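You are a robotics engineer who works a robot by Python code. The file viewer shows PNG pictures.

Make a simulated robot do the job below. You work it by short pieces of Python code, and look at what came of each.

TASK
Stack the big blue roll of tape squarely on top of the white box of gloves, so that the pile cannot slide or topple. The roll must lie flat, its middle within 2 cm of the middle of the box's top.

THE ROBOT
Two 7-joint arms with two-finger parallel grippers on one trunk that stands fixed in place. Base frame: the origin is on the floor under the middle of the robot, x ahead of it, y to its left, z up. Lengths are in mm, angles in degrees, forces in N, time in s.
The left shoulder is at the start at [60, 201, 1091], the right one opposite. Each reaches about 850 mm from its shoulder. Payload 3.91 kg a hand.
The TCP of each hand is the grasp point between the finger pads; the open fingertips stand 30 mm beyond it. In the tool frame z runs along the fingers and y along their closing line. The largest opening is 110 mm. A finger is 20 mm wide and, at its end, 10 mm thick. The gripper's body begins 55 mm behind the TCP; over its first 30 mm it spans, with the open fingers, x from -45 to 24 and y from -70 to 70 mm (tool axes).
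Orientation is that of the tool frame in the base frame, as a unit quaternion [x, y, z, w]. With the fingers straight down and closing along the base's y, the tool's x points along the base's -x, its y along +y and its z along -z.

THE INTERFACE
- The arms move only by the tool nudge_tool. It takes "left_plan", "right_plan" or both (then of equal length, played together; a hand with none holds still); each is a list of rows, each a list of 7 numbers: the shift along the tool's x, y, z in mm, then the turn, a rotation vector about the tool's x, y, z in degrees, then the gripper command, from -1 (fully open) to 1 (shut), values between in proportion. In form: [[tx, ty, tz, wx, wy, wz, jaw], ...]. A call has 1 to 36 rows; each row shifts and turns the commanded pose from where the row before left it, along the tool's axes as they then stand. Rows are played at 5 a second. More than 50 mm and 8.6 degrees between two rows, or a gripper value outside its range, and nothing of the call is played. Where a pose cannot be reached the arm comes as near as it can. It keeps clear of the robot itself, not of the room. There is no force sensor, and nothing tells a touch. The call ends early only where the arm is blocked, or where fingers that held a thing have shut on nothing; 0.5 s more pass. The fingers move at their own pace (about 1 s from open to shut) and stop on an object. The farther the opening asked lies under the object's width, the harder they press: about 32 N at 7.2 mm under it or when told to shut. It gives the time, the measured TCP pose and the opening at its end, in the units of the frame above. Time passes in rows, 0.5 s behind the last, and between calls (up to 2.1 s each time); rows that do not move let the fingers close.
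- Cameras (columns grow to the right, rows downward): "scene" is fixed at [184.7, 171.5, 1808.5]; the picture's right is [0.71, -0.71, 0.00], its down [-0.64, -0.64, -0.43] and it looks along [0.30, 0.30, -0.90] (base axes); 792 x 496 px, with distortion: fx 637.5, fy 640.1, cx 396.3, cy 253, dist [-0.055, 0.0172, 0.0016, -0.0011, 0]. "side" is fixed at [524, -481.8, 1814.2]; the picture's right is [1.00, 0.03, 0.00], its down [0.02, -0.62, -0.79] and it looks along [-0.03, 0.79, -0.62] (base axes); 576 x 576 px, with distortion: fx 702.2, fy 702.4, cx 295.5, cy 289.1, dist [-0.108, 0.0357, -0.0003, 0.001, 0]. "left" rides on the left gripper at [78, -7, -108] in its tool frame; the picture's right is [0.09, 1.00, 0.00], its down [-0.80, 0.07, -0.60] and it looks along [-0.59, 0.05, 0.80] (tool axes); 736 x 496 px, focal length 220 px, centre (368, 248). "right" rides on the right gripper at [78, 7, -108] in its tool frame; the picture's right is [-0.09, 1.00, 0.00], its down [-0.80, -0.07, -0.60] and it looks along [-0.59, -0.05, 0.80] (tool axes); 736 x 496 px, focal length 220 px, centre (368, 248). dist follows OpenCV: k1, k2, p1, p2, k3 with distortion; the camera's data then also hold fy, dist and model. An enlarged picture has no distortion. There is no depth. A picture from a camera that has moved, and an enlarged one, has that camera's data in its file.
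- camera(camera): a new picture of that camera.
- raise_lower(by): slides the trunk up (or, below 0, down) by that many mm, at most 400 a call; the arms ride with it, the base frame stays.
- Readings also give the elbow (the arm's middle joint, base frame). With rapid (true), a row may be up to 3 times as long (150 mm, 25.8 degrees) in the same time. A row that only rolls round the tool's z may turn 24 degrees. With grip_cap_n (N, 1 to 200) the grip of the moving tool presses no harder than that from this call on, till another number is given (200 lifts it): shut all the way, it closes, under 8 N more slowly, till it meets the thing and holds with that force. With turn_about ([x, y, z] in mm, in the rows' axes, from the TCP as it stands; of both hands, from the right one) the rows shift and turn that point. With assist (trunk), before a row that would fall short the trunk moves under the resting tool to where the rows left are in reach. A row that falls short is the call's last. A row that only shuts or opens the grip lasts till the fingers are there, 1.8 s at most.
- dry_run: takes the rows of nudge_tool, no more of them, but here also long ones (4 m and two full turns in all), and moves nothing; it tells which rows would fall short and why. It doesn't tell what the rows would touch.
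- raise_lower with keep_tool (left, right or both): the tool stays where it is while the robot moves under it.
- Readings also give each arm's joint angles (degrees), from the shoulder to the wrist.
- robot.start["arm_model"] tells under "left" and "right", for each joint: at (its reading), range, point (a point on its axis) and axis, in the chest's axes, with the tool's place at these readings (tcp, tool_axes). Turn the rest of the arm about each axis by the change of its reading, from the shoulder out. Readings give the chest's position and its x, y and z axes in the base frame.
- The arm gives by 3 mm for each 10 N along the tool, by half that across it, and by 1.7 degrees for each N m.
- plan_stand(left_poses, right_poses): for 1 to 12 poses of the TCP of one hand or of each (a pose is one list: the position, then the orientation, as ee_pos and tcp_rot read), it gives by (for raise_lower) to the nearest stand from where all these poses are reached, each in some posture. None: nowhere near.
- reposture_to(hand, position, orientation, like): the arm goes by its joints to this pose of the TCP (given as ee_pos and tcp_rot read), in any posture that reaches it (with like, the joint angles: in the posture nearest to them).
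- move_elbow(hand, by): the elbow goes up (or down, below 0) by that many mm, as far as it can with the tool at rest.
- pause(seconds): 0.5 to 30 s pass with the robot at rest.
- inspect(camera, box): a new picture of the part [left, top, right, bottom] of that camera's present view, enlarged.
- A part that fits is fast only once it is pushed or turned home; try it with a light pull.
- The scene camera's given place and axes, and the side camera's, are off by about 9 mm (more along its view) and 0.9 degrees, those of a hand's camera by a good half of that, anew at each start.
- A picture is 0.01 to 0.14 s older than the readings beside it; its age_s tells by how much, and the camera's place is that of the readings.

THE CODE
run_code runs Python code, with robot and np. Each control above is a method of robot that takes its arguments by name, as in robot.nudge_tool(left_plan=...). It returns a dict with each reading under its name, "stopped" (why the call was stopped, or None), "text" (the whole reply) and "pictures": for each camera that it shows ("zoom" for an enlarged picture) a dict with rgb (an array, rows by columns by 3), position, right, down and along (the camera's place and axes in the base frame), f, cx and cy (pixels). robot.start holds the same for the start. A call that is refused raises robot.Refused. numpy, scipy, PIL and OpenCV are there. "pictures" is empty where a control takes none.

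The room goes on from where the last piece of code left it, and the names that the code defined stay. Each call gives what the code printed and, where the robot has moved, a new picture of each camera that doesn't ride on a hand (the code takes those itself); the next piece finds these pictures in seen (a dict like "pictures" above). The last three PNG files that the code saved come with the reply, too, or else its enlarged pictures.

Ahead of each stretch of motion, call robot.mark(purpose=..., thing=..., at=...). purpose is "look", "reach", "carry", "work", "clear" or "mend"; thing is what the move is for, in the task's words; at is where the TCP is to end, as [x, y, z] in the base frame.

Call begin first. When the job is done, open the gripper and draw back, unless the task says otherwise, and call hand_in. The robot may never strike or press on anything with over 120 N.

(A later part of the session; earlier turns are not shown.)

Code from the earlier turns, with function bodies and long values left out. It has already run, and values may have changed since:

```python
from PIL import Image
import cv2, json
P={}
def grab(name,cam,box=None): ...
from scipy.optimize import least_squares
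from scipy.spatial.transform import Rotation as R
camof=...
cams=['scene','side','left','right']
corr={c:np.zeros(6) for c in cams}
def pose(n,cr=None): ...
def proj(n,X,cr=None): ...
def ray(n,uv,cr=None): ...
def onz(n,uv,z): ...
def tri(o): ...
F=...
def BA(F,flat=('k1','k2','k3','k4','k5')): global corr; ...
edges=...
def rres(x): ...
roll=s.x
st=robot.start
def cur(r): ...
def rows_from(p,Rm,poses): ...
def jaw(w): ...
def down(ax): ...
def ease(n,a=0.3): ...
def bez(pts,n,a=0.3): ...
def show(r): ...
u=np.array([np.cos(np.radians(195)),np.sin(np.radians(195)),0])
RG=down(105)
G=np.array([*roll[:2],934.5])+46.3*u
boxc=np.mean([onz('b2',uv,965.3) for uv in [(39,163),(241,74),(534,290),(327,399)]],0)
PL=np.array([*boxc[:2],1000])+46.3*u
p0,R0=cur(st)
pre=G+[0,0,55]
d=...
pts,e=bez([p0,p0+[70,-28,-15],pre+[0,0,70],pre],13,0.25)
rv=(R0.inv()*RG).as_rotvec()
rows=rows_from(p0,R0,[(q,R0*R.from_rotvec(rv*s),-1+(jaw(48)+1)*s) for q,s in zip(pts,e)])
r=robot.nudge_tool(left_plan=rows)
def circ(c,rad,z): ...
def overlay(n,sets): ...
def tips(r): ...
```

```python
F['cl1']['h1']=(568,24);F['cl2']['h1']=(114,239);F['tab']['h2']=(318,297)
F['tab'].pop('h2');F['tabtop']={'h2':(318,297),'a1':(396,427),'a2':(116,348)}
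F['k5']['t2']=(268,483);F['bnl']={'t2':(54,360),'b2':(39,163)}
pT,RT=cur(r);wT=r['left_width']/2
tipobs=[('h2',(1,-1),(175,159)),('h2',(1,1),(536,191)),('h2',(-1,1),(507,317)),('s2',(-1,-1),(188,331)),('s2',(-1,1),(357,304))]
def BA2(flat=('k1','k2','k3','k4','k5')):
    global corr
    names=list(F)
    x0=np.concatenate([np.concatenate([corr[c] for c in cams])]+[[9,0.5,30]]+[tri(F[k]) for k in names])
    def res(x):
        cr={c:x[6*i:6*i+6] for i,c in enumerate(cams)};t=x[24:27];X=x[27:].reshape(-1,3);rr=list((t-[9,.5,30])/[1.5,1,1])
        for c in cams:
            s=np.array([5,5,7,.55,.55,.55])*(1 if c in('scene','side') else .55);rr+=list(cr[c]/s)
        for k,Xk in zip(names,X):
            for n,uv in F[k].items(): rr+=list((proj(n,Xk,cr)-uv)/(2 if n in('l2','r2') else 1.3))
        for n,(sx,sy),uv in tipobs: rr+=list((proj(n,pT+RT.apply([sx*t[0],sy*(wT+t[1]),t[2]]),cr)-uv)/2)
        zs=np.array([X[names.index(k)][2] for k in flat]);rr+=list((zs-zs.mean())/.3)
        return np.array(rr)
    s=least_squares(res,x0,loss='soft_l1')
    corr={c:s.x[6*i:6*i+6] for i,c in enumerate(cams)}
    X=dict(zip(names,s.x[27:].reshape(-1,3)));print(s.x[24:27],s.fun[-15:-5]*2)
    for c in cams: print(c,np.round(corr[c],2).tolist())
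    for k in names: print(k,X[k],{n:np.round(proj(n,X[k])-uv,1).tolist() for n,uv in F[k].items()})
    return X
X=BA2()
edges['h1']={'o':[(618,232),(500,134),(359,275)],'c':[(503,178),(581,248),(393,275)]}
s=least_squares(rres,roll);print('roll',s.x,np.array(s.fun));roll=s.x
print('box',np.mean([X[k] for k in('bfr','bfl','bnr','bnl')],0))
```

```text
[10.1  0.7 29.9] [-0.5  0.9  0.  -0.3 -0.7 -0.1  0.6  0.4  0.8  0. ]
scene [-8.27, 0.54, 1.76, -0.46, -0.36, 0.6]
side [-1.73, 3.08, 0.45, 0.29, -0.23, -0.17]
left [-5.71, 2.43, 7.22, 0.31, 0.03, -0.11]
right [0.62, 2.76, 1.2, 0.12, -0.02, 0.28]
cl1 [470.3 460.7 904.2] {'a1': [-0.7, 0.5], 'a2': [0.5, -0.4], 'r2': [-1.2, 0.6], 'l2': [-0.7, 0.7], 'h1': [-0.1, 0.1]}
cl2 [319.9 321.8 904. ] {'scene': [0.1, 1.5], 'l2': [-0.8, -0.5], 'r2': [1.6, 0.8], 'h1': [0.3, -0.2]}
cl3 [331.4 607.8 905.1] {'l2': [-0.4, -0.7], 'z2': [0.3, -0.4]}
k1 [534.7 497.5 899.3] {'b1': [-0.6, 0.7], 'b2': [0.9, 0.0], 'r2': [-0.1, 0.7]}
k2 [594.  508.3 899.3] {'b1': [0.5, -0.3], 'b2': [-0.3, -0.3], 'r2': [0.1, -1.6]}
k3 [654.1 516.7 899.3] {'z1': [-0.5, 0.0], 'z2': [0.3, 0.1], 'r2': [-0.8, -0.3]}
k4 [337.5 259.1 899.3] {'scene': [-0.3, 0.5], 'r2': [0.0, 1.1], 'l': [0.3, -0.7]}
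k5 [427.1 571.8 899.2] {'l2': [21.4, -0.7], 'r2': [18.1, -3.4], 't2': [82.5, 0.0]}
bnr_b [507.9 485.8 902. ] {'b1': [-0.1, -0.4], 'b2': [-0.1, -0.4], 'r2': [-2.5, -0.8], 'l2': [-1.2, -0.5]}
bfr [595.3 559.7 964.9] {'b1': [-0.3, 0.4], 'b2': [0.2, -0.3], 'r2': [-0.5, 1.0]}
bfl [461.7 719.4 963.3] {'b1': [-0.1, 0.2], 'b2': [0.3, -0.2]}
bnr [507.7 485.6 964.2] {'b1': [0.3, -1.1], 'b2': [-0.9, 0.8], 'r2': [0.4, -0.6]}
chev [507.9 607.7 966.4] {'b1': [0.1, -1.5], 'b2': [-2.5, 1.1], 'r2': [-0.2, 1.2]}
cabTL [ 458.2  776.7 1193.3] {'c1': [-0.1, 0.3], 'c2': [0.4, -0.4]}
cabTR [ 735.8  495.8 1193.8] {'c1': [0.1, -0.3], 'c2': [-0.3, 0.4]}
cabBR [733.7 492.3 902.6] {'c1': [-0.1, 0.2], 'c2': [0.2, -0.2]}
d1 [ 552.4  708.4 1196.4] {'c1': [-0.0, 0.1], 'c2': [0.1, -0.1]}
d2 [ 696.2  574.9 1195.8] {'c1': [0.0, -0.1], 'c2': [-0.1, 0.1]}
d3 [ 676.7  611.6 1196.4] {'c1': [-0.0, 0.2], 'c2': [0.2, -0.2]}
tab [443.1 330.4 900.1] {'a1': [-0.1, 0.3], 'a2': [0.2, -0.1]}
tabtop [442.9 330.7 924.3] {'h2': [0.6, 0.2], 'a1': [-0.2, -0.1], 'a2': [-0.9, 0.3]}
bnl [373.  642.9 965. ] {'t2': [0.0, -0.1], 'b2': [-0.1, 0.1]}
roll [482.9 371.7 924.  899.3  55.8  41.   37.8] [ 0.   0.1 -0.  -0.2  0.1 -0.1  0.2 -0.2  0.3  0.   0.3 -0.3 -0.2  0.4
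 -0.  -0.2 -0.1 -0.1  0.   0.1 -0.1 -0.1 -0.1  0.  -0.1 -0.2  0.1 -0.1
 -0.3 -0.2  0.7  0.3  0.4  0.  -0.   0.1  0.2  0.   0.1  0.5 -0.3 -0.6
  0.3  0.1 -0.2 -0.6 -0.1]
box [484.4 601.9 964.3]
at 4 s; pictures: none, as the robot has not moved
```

```python
del F['k5']['t2'];F['k6']={'t2':(268,483),'z2':(157,225),'r2':(634,175)}
X=BA2(('k1','k2','k3','k4','k5','k6'))
s=least_squares(rres,roll);print('roll',s.x,np.array(s.fun));roll=s.x
boxc=np.mean([X[k] for k in('bfr','bfl','bnr','bnl')],0);print('box',boxc)
```

```text
[10.1  0.8 30. ] [ 0.8  0.  -0.2 -0.7 -0.2  0.9  0.3  0.9  0.  -0.1]
scene [-7.28, 0.34, -0.72, -0.47, -0.44, 0.55]
side [-1.12, 3.31, -1.96, 0.32, -0.27, -0.2]
left [-5.61, 2.4, 7.17, 0.3, -0.0, -0.15]
right [2.03, 1.42, 0.97, -0.12, -0.11, 0.21]
cl1 [470.2 460.8 904.3] {'a1': [-0.1, 0.6], 'a2': [0.3, -0.3], 'r2': [-0.5, 0.2], 'l2': [-0.5, 0.5], 'h1': [0.0, -0.2]}
cl2 [320.  321.7 904.1] {'scene': [0.2, 1.2], 'l2': [-0.7, -0.5], 'r2': [2.2, -0.1], 'h1': [0.6, 0.0]}
cl3 [331.1 607.1 905.9] {'l2': [-0.4, -0.6], 'z2': [0.2, -0.3]}
k1 [534.6 497.6 899.7] {'b1': [-0.1, 0.7], 'b2': [0.6, -0.3], 'r2': [0.8, 0.6]}
k2 [594.  508.5 899.7] {'b1': [1.1, -0.2], 'b2': [-0.6, -0.6], 'r2': [0.6, -1.6]}
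k3 [654.2 516.9 899.7] {'z1': [-0.2, 0.0], 'z2': [0.1, -0.1], 'r2': [-0.5, -0.2]}
k4 [337.7 258.8 899.7] {'scene': [-0.2, 0.1], 'r2': [-0.1, 0.6], 'l': [0.2, -0.6]}
k5 [428.2 558.7 899.8] {'l2': [0.8, -0.3], 'r2': [-0.8, -0.0]}
bnr_b [507.8 486.1 901.9] {'b1': [0.1, -0.4], 'b2': [-0.2, -0.4], 'r2': [-1.7, -1.1], 'l2': [-0.6, -0.7]}
bfr [595.4 560.4 964.8] {'b1': [-0.3, 0.4], 'b2': [0.3, -0.1], 'r2': [0.1, 1.2]}
bfl [461.3 720.5 963.1] {'b1': [-0.0, 0.2], 'b2': [0.2, -0.1]}
bnr [507.7 486.  964.1] {'b1': [0.3, -1.0], 'b2': [-0.8, 1.0], 'r2': [0.9, -0.5]}
chev [508.2 609.  965.3] {'b1': [0.1, -1.5], 'b2': [-1.6, 2.4], 'r2': [0.5, 1.1]}
cabTL [ 457.8  777.9 1193.8] {'c1': [-0.1, 0.4], 'c2': [0.5, -0.5]}
cabTR [ 736.3  496.2 1194.5] {'c1': [0.0, -0.2], 'c2': [-0.2, 0.2]}
cabBR [734.2 493.  902.4] {'c1': [-0.0, 0.2], 'c2': [0.2, -0.2]}
d1 [ 552.3  709.3 1197. ] {'c1': [-0.0, 0.2], 'c2': [0.2, -0.2]}
d2 [ 696.5  575.5 1196.5] {'c1': [-0.0, 0.0], 'c2': [0.0, -0.0]}
d3 [ 677.   612.3 1197. ] {'c1': [-0.1, 0.3], 'c2': [0.3, -0.3]}
tab [443.1 330.3 900. ] {'a1': [-0.0, 0.2], 'a2': [0.1, -0.1]}
tabtop [442.8 330.6 924.2] {'h2': [0.5, 0.2], 'a1': [-0.3, -0.3], 'a2': [-0.9, 0.4]}
bnl [372.5 643.7 964.9] {'t2': [0.1, -0.2], 'b2': [-0.2, 0.2]}
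k6 [406.9 592.  899.8] {'t2': [-0.3, 0.2], 'z2': [0.6, -0.1], 'r2': [-0.8, -0.2]}
roll [483.  371.6 924.1 899.2  55.8  41.   37.9] [ 0.2  0.1  0.  -0.   0.2 -0.1  0.2 -0.1  0.3 -0.1  0.3 -0.3 -0.2  0.5
 -0.  -0.1 -0.   0.   0.1  0.2 -0.  -0.  -0.1  0.  -0.1 -0.1  0.1 -0.1
 -0.6 -0.1  0.3  0.1  0.5 -0.2 -0.2  0.1  0.1 -0.1  0.1  0.5 -0.3 -0.7
  0.3  0.1 -0.1 -0.7 -0.1]
box [484.2 602.7 964.2]
at 4 s; pictures: none, as the robot has not moved
```

```python
G=np.array([*roll[:2],934.0])+46.3*u
p0,R0=cur(r)
pts,e=bez([p0,G+[0,0,25],G],5,0.35)
rv=(R0.inv()*RG).as_rotvec()
rows=rows_from(p0,R0,[(q,R0*R.from_rotvec(rv*s),jaw(48)) for q,s in zip(pts,e)])+[[0,0,0,0,0,0,1]]
robot.mark(purpose='reach',thing='big blue roll of tape',at=G.tolist())
r=robot.nudge_tool(left_plan=rows);show(r);print(G);rg=r
camof.update(h3='left',s3='side')
grab('h3','left',[230,80,590,320]);grab('s3','side',[235,340,335,440])
for n in('h3','s3'): overlay(n,[(circ(roll,56,roll[2]),(255,0,0)),(circ(roll,38,roll[2]),(255,0,0)),(tips(r),(0,255,0))])
```

```text
None {'time_s': 5.9, 'left_ee_pos': [438.9, 359.0, 933.6], 'left_tcp_rot': [0.608, 0.794, -0.001, 0.0], 'left_width': 18.6, 'left_joint angles': [22.9, 28.0, 4.8, 101.8, -29.4, 47.4, -74.2], 'left_elbow': [206.2, 362.5, 1349.8], 'chest position': [2.0, 1.0, 1090.3]}
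[438.2 359.6 934. ]
h3 (496, 736, 3) {'position': array([ 411.1,  433.6, 1041.5]), 'right': array([ 0.9,  0.3, -0. ]), 'down': array([ 0.3, -0.8,  0.6]), 'along': array([ 0.2, -0.6, -0.8]), 'f': 449.8, 'cx': 282.1, 'cy': 346.1, 'age_s': 0.033}
s3 (576, 576, 3) {'position': array([ 524. , -481.8, 1814.2]), 'right': array([1., 0., 0.]), 'down': array([ 0. , -0.6, -0.8]), 'along': array([-0. ,  0.8, -0.6]), 'f': 4010.6, 'cx': 348.5, 'cy': -291.1, 'age_s': 0.077}
at 6 s; pictures: scene, side, h3.png, s3.png
```

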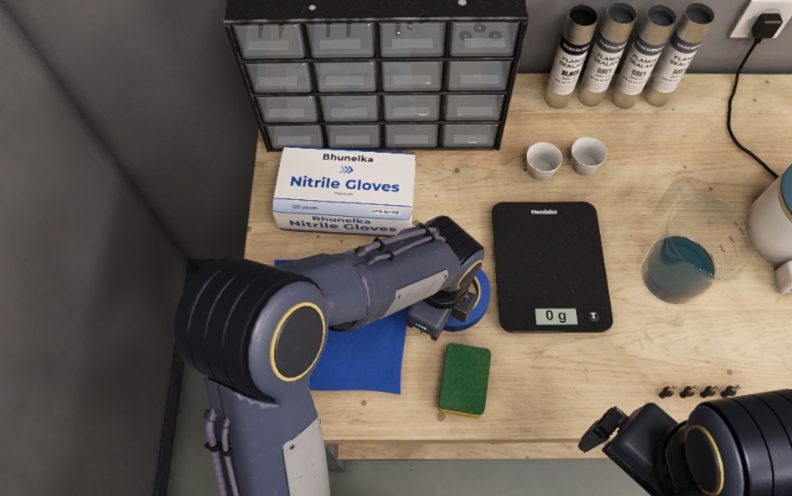

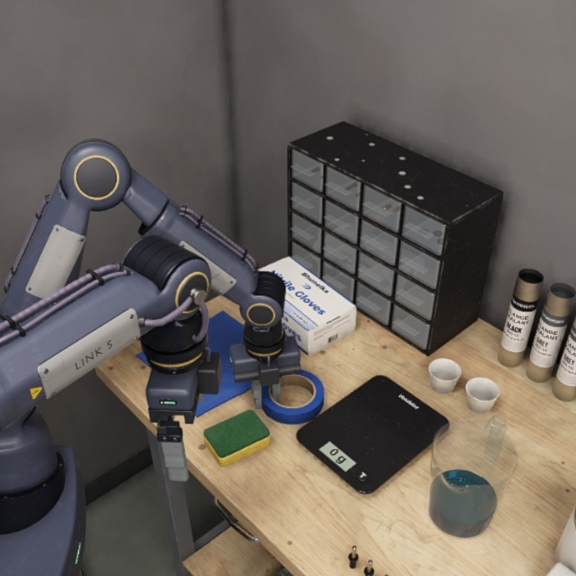

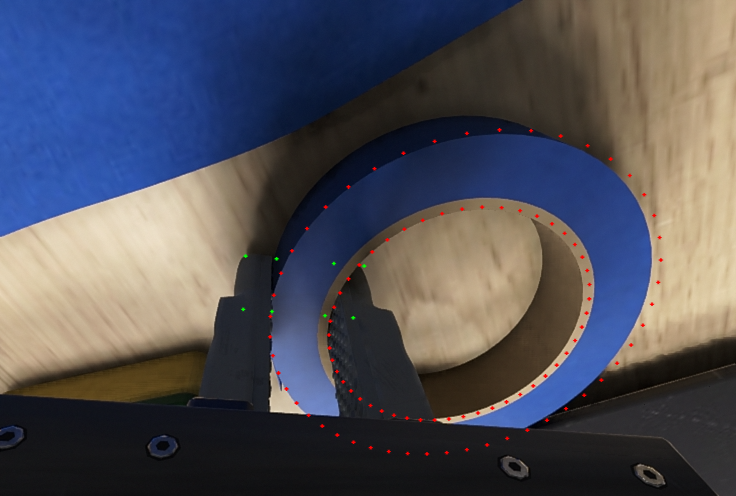

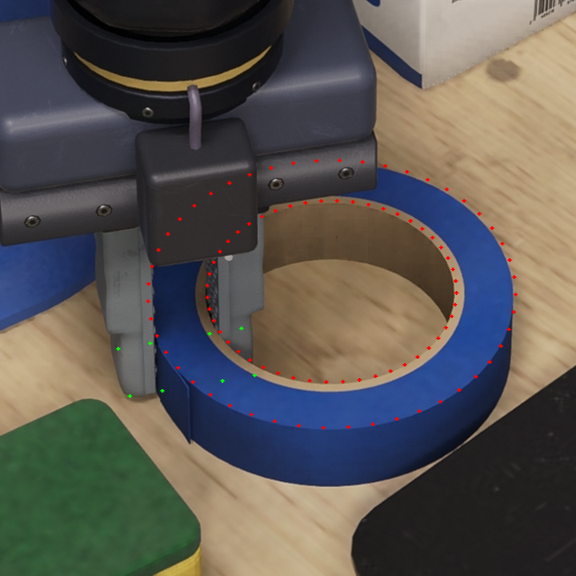

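```python
p0,R0=cur(r)
off=np.array([*roll[:2],0])-[*p0[:2],0]
PL=np.array([*boxc[:2],p0[2]+965.0-899.7])-off
pre=PL+[0,0,22]
pts,e=bez([p0,p0+[0,0,115],p0+[0,10,135],pre+[0,-25,45],pre],14,0.28)
print(PL,pts)
rv=(R0.inv()*RG).as_rotvec()
rows=rows_from(p0,R0,[(q,R0*R.from_rotvec(rv*s),1) for q,s in zip(pts,e)])
assert all(q[2]>PL[2]+20 for q in pts if q[1]>p0[1]+42)
robot.mark(purpose='carry',thing='big blue roll of tape',at=PL.tolist())
r=robot.nudge_tool(left_plan=rows);show(r)
camof.update(h4='left',s4='side',r4='right')
grab('h4','left',[200,50,620,330]);grab('s4','side',[235,225,365,355]);grab('r4','right',[580,90,736,260])
p1,R1=cur(r);c=p1+off;zt=p1[2]-(933.6-924.1)
for n in('h4','s4','r4'): overlay(n,[(circ(c,56,zt),(255,0,0)),(circ(c,38,zt),(255,0,0)),(np.array([X[k] for k in('bfr','bfl','bnr','bnl','chev')]+[boxc]),(0,255,0))])
```

```text
[440.2 590.  998.9] [[ 438.9  359.   937.7]
 [ 438.9  359.1  950. ]
 [ 438.9  360.   970.5]
 [ 438.9  364.3  998.8]
 [ 439.   378.9 1027.1]
 [ 439.2  405.3 1044.9]
 [ 439.3  436.4 1052.8]
 [ 439.5  468.5 1055. ]
 [ 439.7  500.6 1053.6]
 [ 439.9  532.4 1048.8]
 [ 440.1  560.  1041.2]
 [ 440.2  578.4 1032.3]
 [ 440.2  587.7 1024.3]
 [ 440.2  590.  1020.9]]
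None {'time_s': 9.2, 'left_ee_pos': [440.1, 590.6, 1020.6], 'left_tcp_rot': [0.608, 0.794, 0.0, -0.001], 'left_width': 18.7, 'left_joint angles': [41.8, 32.7, 3.2, 61.7, -17.9, 73.3, -111.0], 'left_elbow': [194.9, 412.7, 1314.2], 'chest position': [1.8, 0.7, 1090.5]}
h4 (496, 736, 3) {'position': array([ 412. ,  664.9, 1128.8]), 'right': array([ 0.9,  0.3, -0. ]), 'down': array([ 0.3, -0.8,  0.6]), 'along': array([ 0.2, -0.6, -0.8]), 'f': 385.6, 'cx': 294.4, 'cy': 349.6, 'age_s': 0.035}
s4 (576, 576, 3) {'position': array([ 524. , -481.8, 1814.2]), 'right': array([1., 0., 0.]), 'down': array([ 0. , -0.6, -0.8]), 'along': array([-0. ,  0.8, -0.6]), 'f': 3105.8, 'cx': 268.1, 'cy': 283.9, 'age_s': 0.045}
r4 (496, 736, 3) {'position': array([ 295.5,   58.7, 1308.9]), 'right': array([ 0.1,  1. , -0. ]), 'down': array([ 0.8, -0.1,  0.6]), 'along': array([ 0.6, -0.1, -0.8]), 'f': 642.0, 'cx': -337.7, 'cy': 461.0, 'age_s': 0.044}
at 9 s; pictures: scene, side, h4.png, s4.png, r4.png
```

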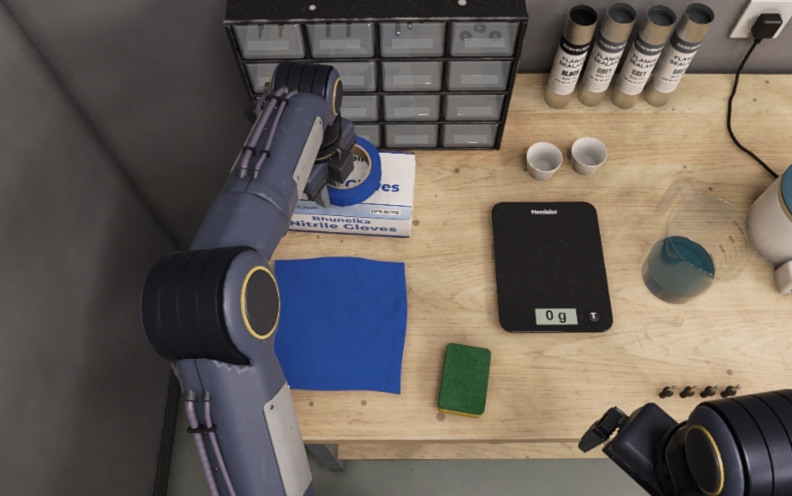

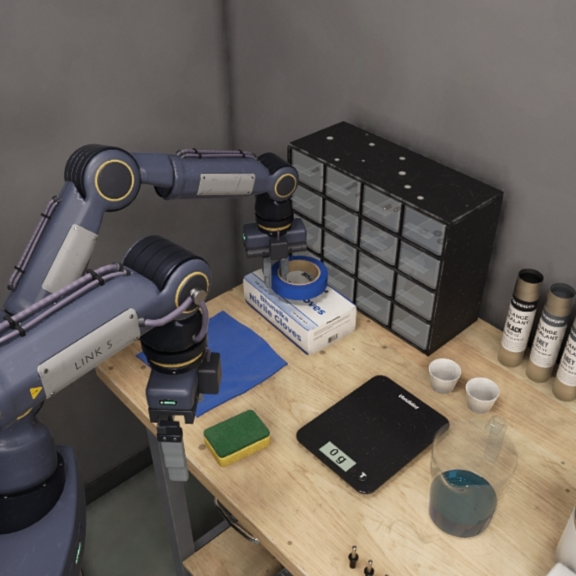

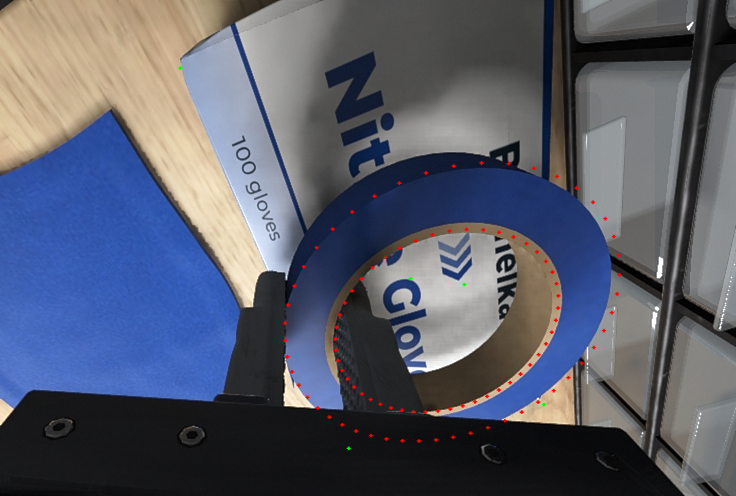

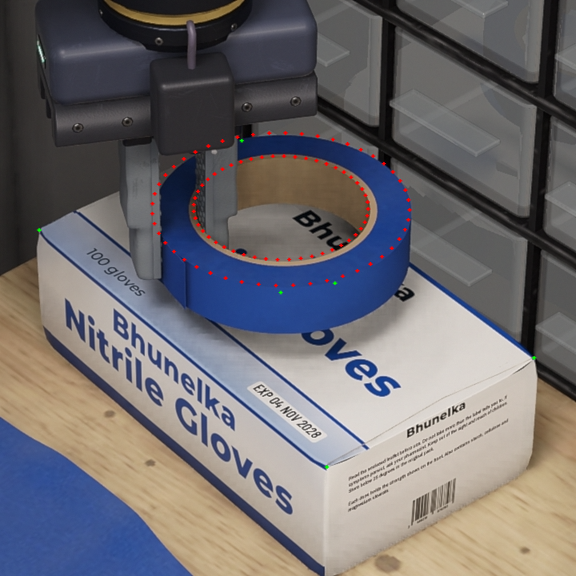

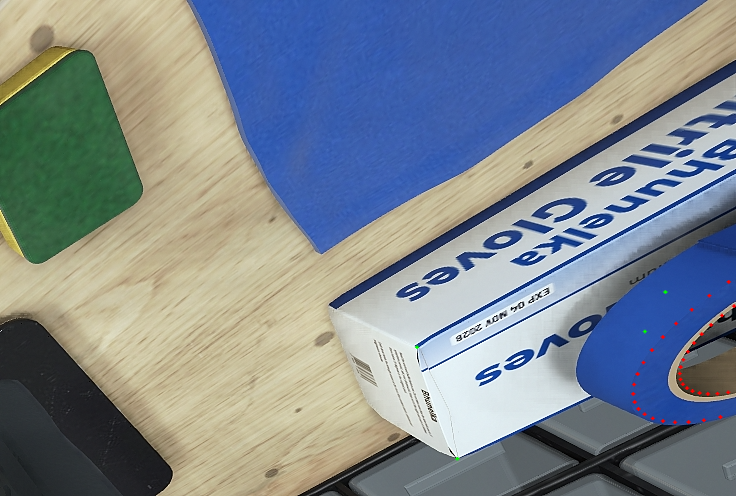

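```python
p0,R0=cur(r)
PL=np.array([440.6,591.2,998.8])
pts,e=bez([p0,PL],4,0.4)
rows=rows_from(p0,R0,[(q,R0,1) for q in pts])
robot.mark(purpose='carry',thing='big blue roll of tape',at=PL.tolist())
r=robot.nudge_tool(left_plan=rows);show(r)
camof.update(h5='left',s5='side')
grab('h5','left',[200,50,620,330]);grab('s5','side',[235,225,365,355])
p1,R1=cur(r);c=p1+off;zt=p1[2]-(933.6-924.1)
for n in('h5','s5'): overlay(n,[(circ(c,56,zt),(255,0,0)),(circ(c,38,zt),(255,0,0)),(np.array([X[k] for k in('bfr','bfl','bnr','bnl','chev')]+[boxc]),(0,255,0))])
```

```text
None {'time_s': 10.5, 'left_ee_pos': [440.9, 590.7, 999.6], 'left_tcp_rot': [0.608, 0.794, 0.0, -0.001], 'left_width': 18.7, 'left_joint angles': [42.3, 34.0, 3.0, 63.1, -18.0, 70.5, -110.8], 'left_elbow': [200.2, 418.0, 1311.5], 'chest position': [1.8, 0.7, 1090.5]}
h5 (496, 736, 3) {'position': array([ 414.4,  664.5, 1108.7]), 'right': array([ 0.9,  0.3, -0. ]), 'down': array([ 0.3, -0.8,  0.6]), 'along': array([ 0.2, -0.6, -0.8]), 'f': 385.6, 'cx': 294.4, 'cy': 349.6, 'age_s': 0.029}
s5 (576, 576, 3) {'position': array([ 524. , -481.8, 1814.2]), 'right': array([1., 0., 0.]), 'down': array([ 0. , -0.6, -0.8]), 'along': array([-0. ,  0.8, -0.6]), 'f': 3105.8, 'cx': 268.1, 'cy': 283.9, 'age_s': 0.072}
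at 10 s; pictures: scene, side, h5.png, s5.png
```

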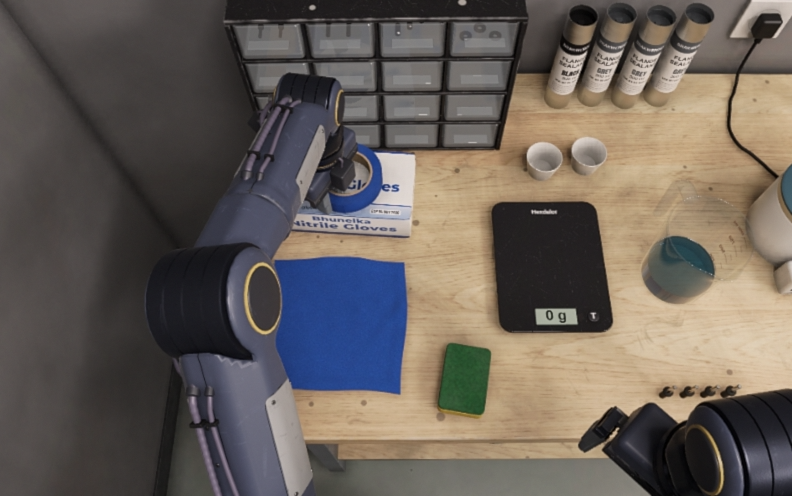

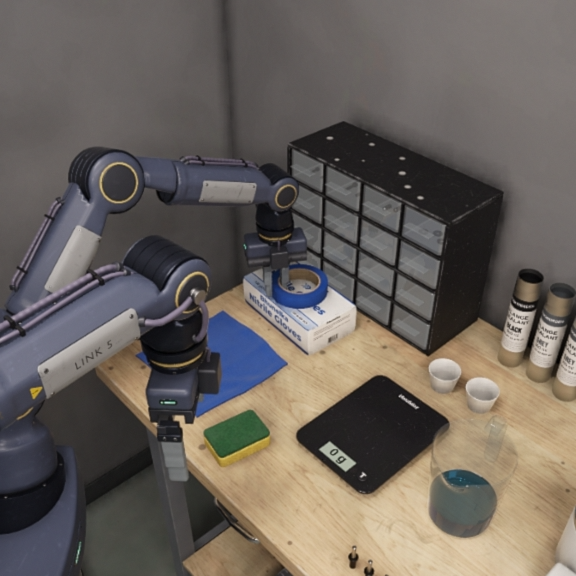

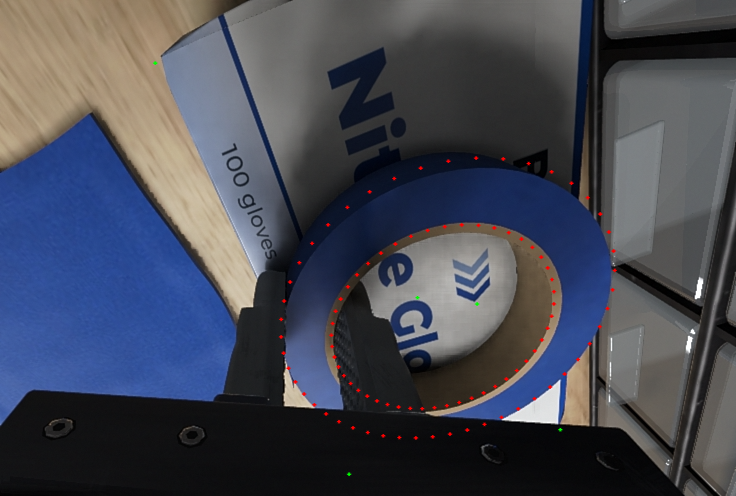

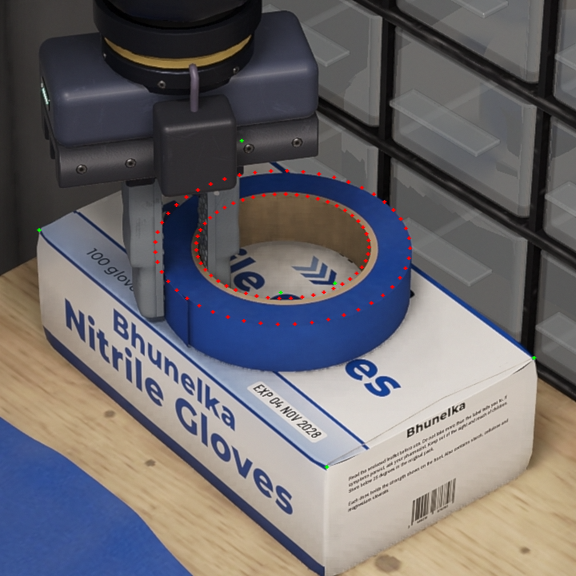

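```python
p0,R0=cur(r)
pa=p0+[0,0,-1.2]
END=np.array([355.,490,1115])
pts,e=bez([pa,pa+[0,0,85],pa+[0,0,116],END],10,0.35)
print(pts)
rows=rows_from(p0,R0,[(pa,R0,1),(pa,R0,jaw(48))]+[(q,R0,jaw(48)) for q in pts])
for i,w in zip(range(-6,0),(60,75,90,105,110,110)): rows[i][6]=jaw(w)
rows[1][:6]=[0]*6
robot.mark(purpose='clear',thing='big blue roll of tape',at=END.tolist())
r=robot.nudge_tool(left_plan=rows);show(r)
camof.update(t6='scene',s6='side')
grab('t6','scene',[262,130,428,240]);grab('s6','side',[235,235,365,365]);
```

```text
[[ 440.9  590.7 1003.1]
 [ 440.9  590.7 1017.1]
 [ 440.3  590.  1040.5]
 [ 436.4  585.4 1072.5]
 [ 423.1  569.9 1097.4]
 [ 403.3  546.7 1108.9]
 [ 382.3  522.  1113.4]
 [ 367.1  504.2 1114.7]
 [ 358.   493.6 1115. ]
 [ 355.   490.  1115. ]]
None {'time_s': 13.9, 'left_ee_pos': [354.8, 492.6, 1114.6], 'left_tcp_rot': [0.608, 0.794, 0.003, 0.0], 'left_width': 109.7, 'left_joint angles': [37.1, 6.5, 4.2, 87.5, -17.9, 75.1, -105.0], 'left_elbow': [92.0, 335.4, 1399.8], 'chest position': [1.3, 0.3, 1090.5]}
t6 (498, 792, 3) {'position': array([ 184.7,  171.5, 1808.5]), 'right': array([ 0.7, -0.7,  0. ]), 'down': array([-0.6, -0.6, -0.4]), 'along': array([ 0.3,  0.3, -0.9]), 'f': 2882.7, 'cx': 628.9, 'cy': 556.6, 'age_s': 0.047}
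s6 (576, 576, 3) {'position': array([ 524. , -481.8, 1814.2]), 'right': array([1., 0., 0.]), 'down': array([ 0. , -0.6, -0.8]), 'along': array([-0. ,  0.8, -0.6]), 'f': 3103.8, 'cx': 268.0, 'cy': 239.7, 'age_s': 0.039}
at 14 s; pictures: scene, side, t6.png, s6.png
```

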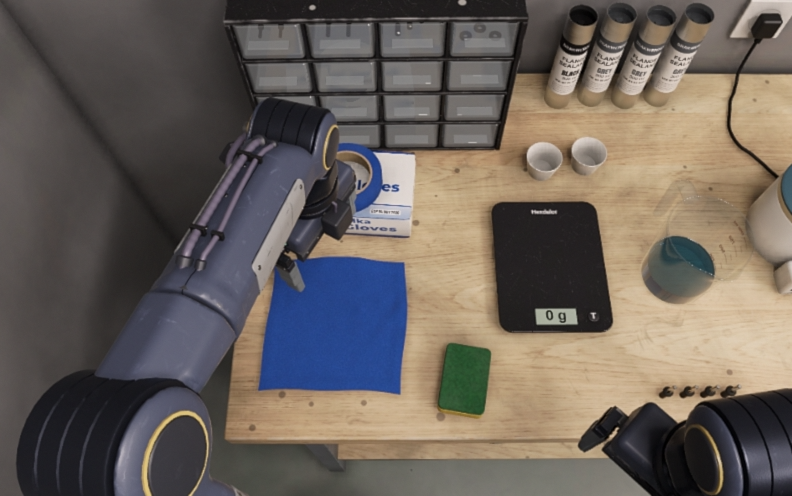

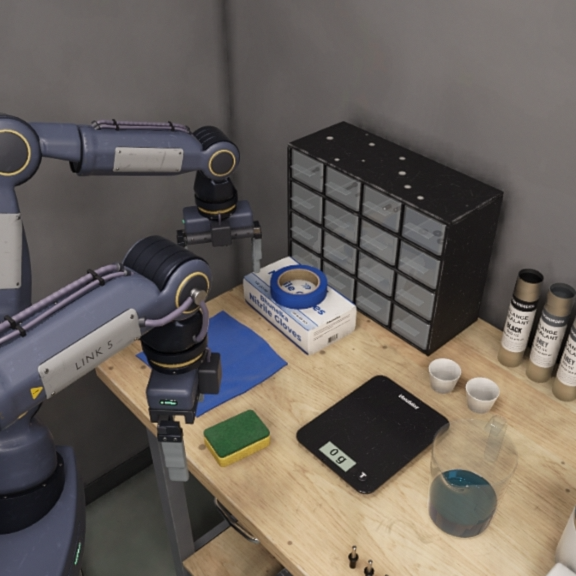

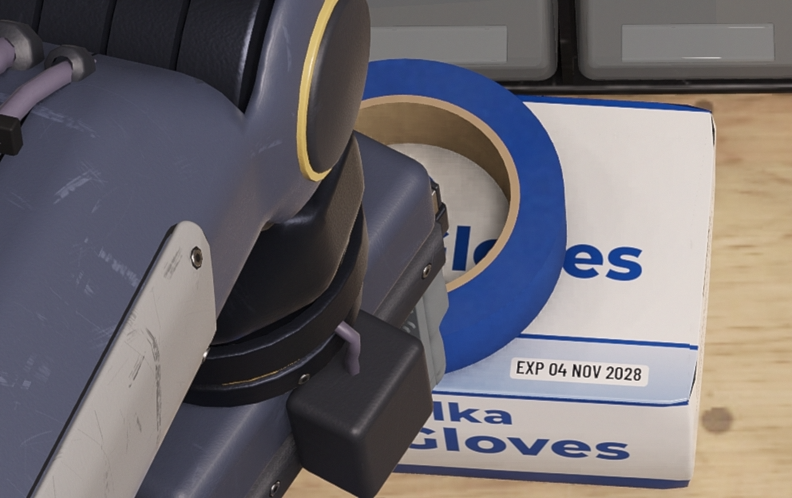

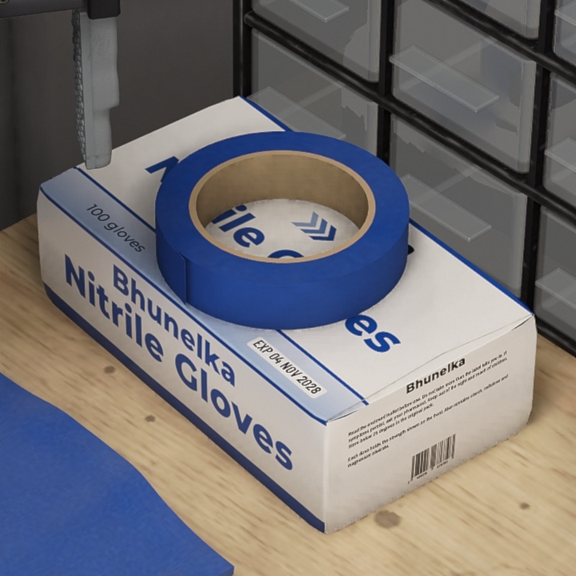

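```python
edges={'s6':{'o':[(155,207),(409,209),(282,131)],'c':[(189,207),(376,207),(282,151),(282,263)],'i':[(197,207),(368,207)],'ib':[(282,199)],'ob':[(282,329)]},
't6':{'o':[(565,200),(400,58)],'c':[(400,95),(520,198)],'i':[(510,198)]}}
s=least_squares(rres,[484,603,989,965,56,41,38]);print(s.x,np.array(s.fun))
bc=np.mean([onz('s6',uv,964.2) for uv in [(39,185),(241,96),(533,313),(327,421)]],0)
print(bc,boxc,'offset',np.linalg.norm(s.x[:2]-bc[:2]))
```

```text
[485.3 600.2 989.6 965.1  55.8  40.9  37.4] [ 0.1 -0.2  0.1  0.1  0.2 -0.3 -0.1  0.   0.1 -0.2 -0.3  0.1  0.2  0.
 -0.   0. ]
[484.3 602.8 964.2] [484.2 602.7 964.2] offset 2.760586367732188
at 14 s; pictures: none, as the robot has not moved
```

Request:
hand_in()

```text
Handed in.
```

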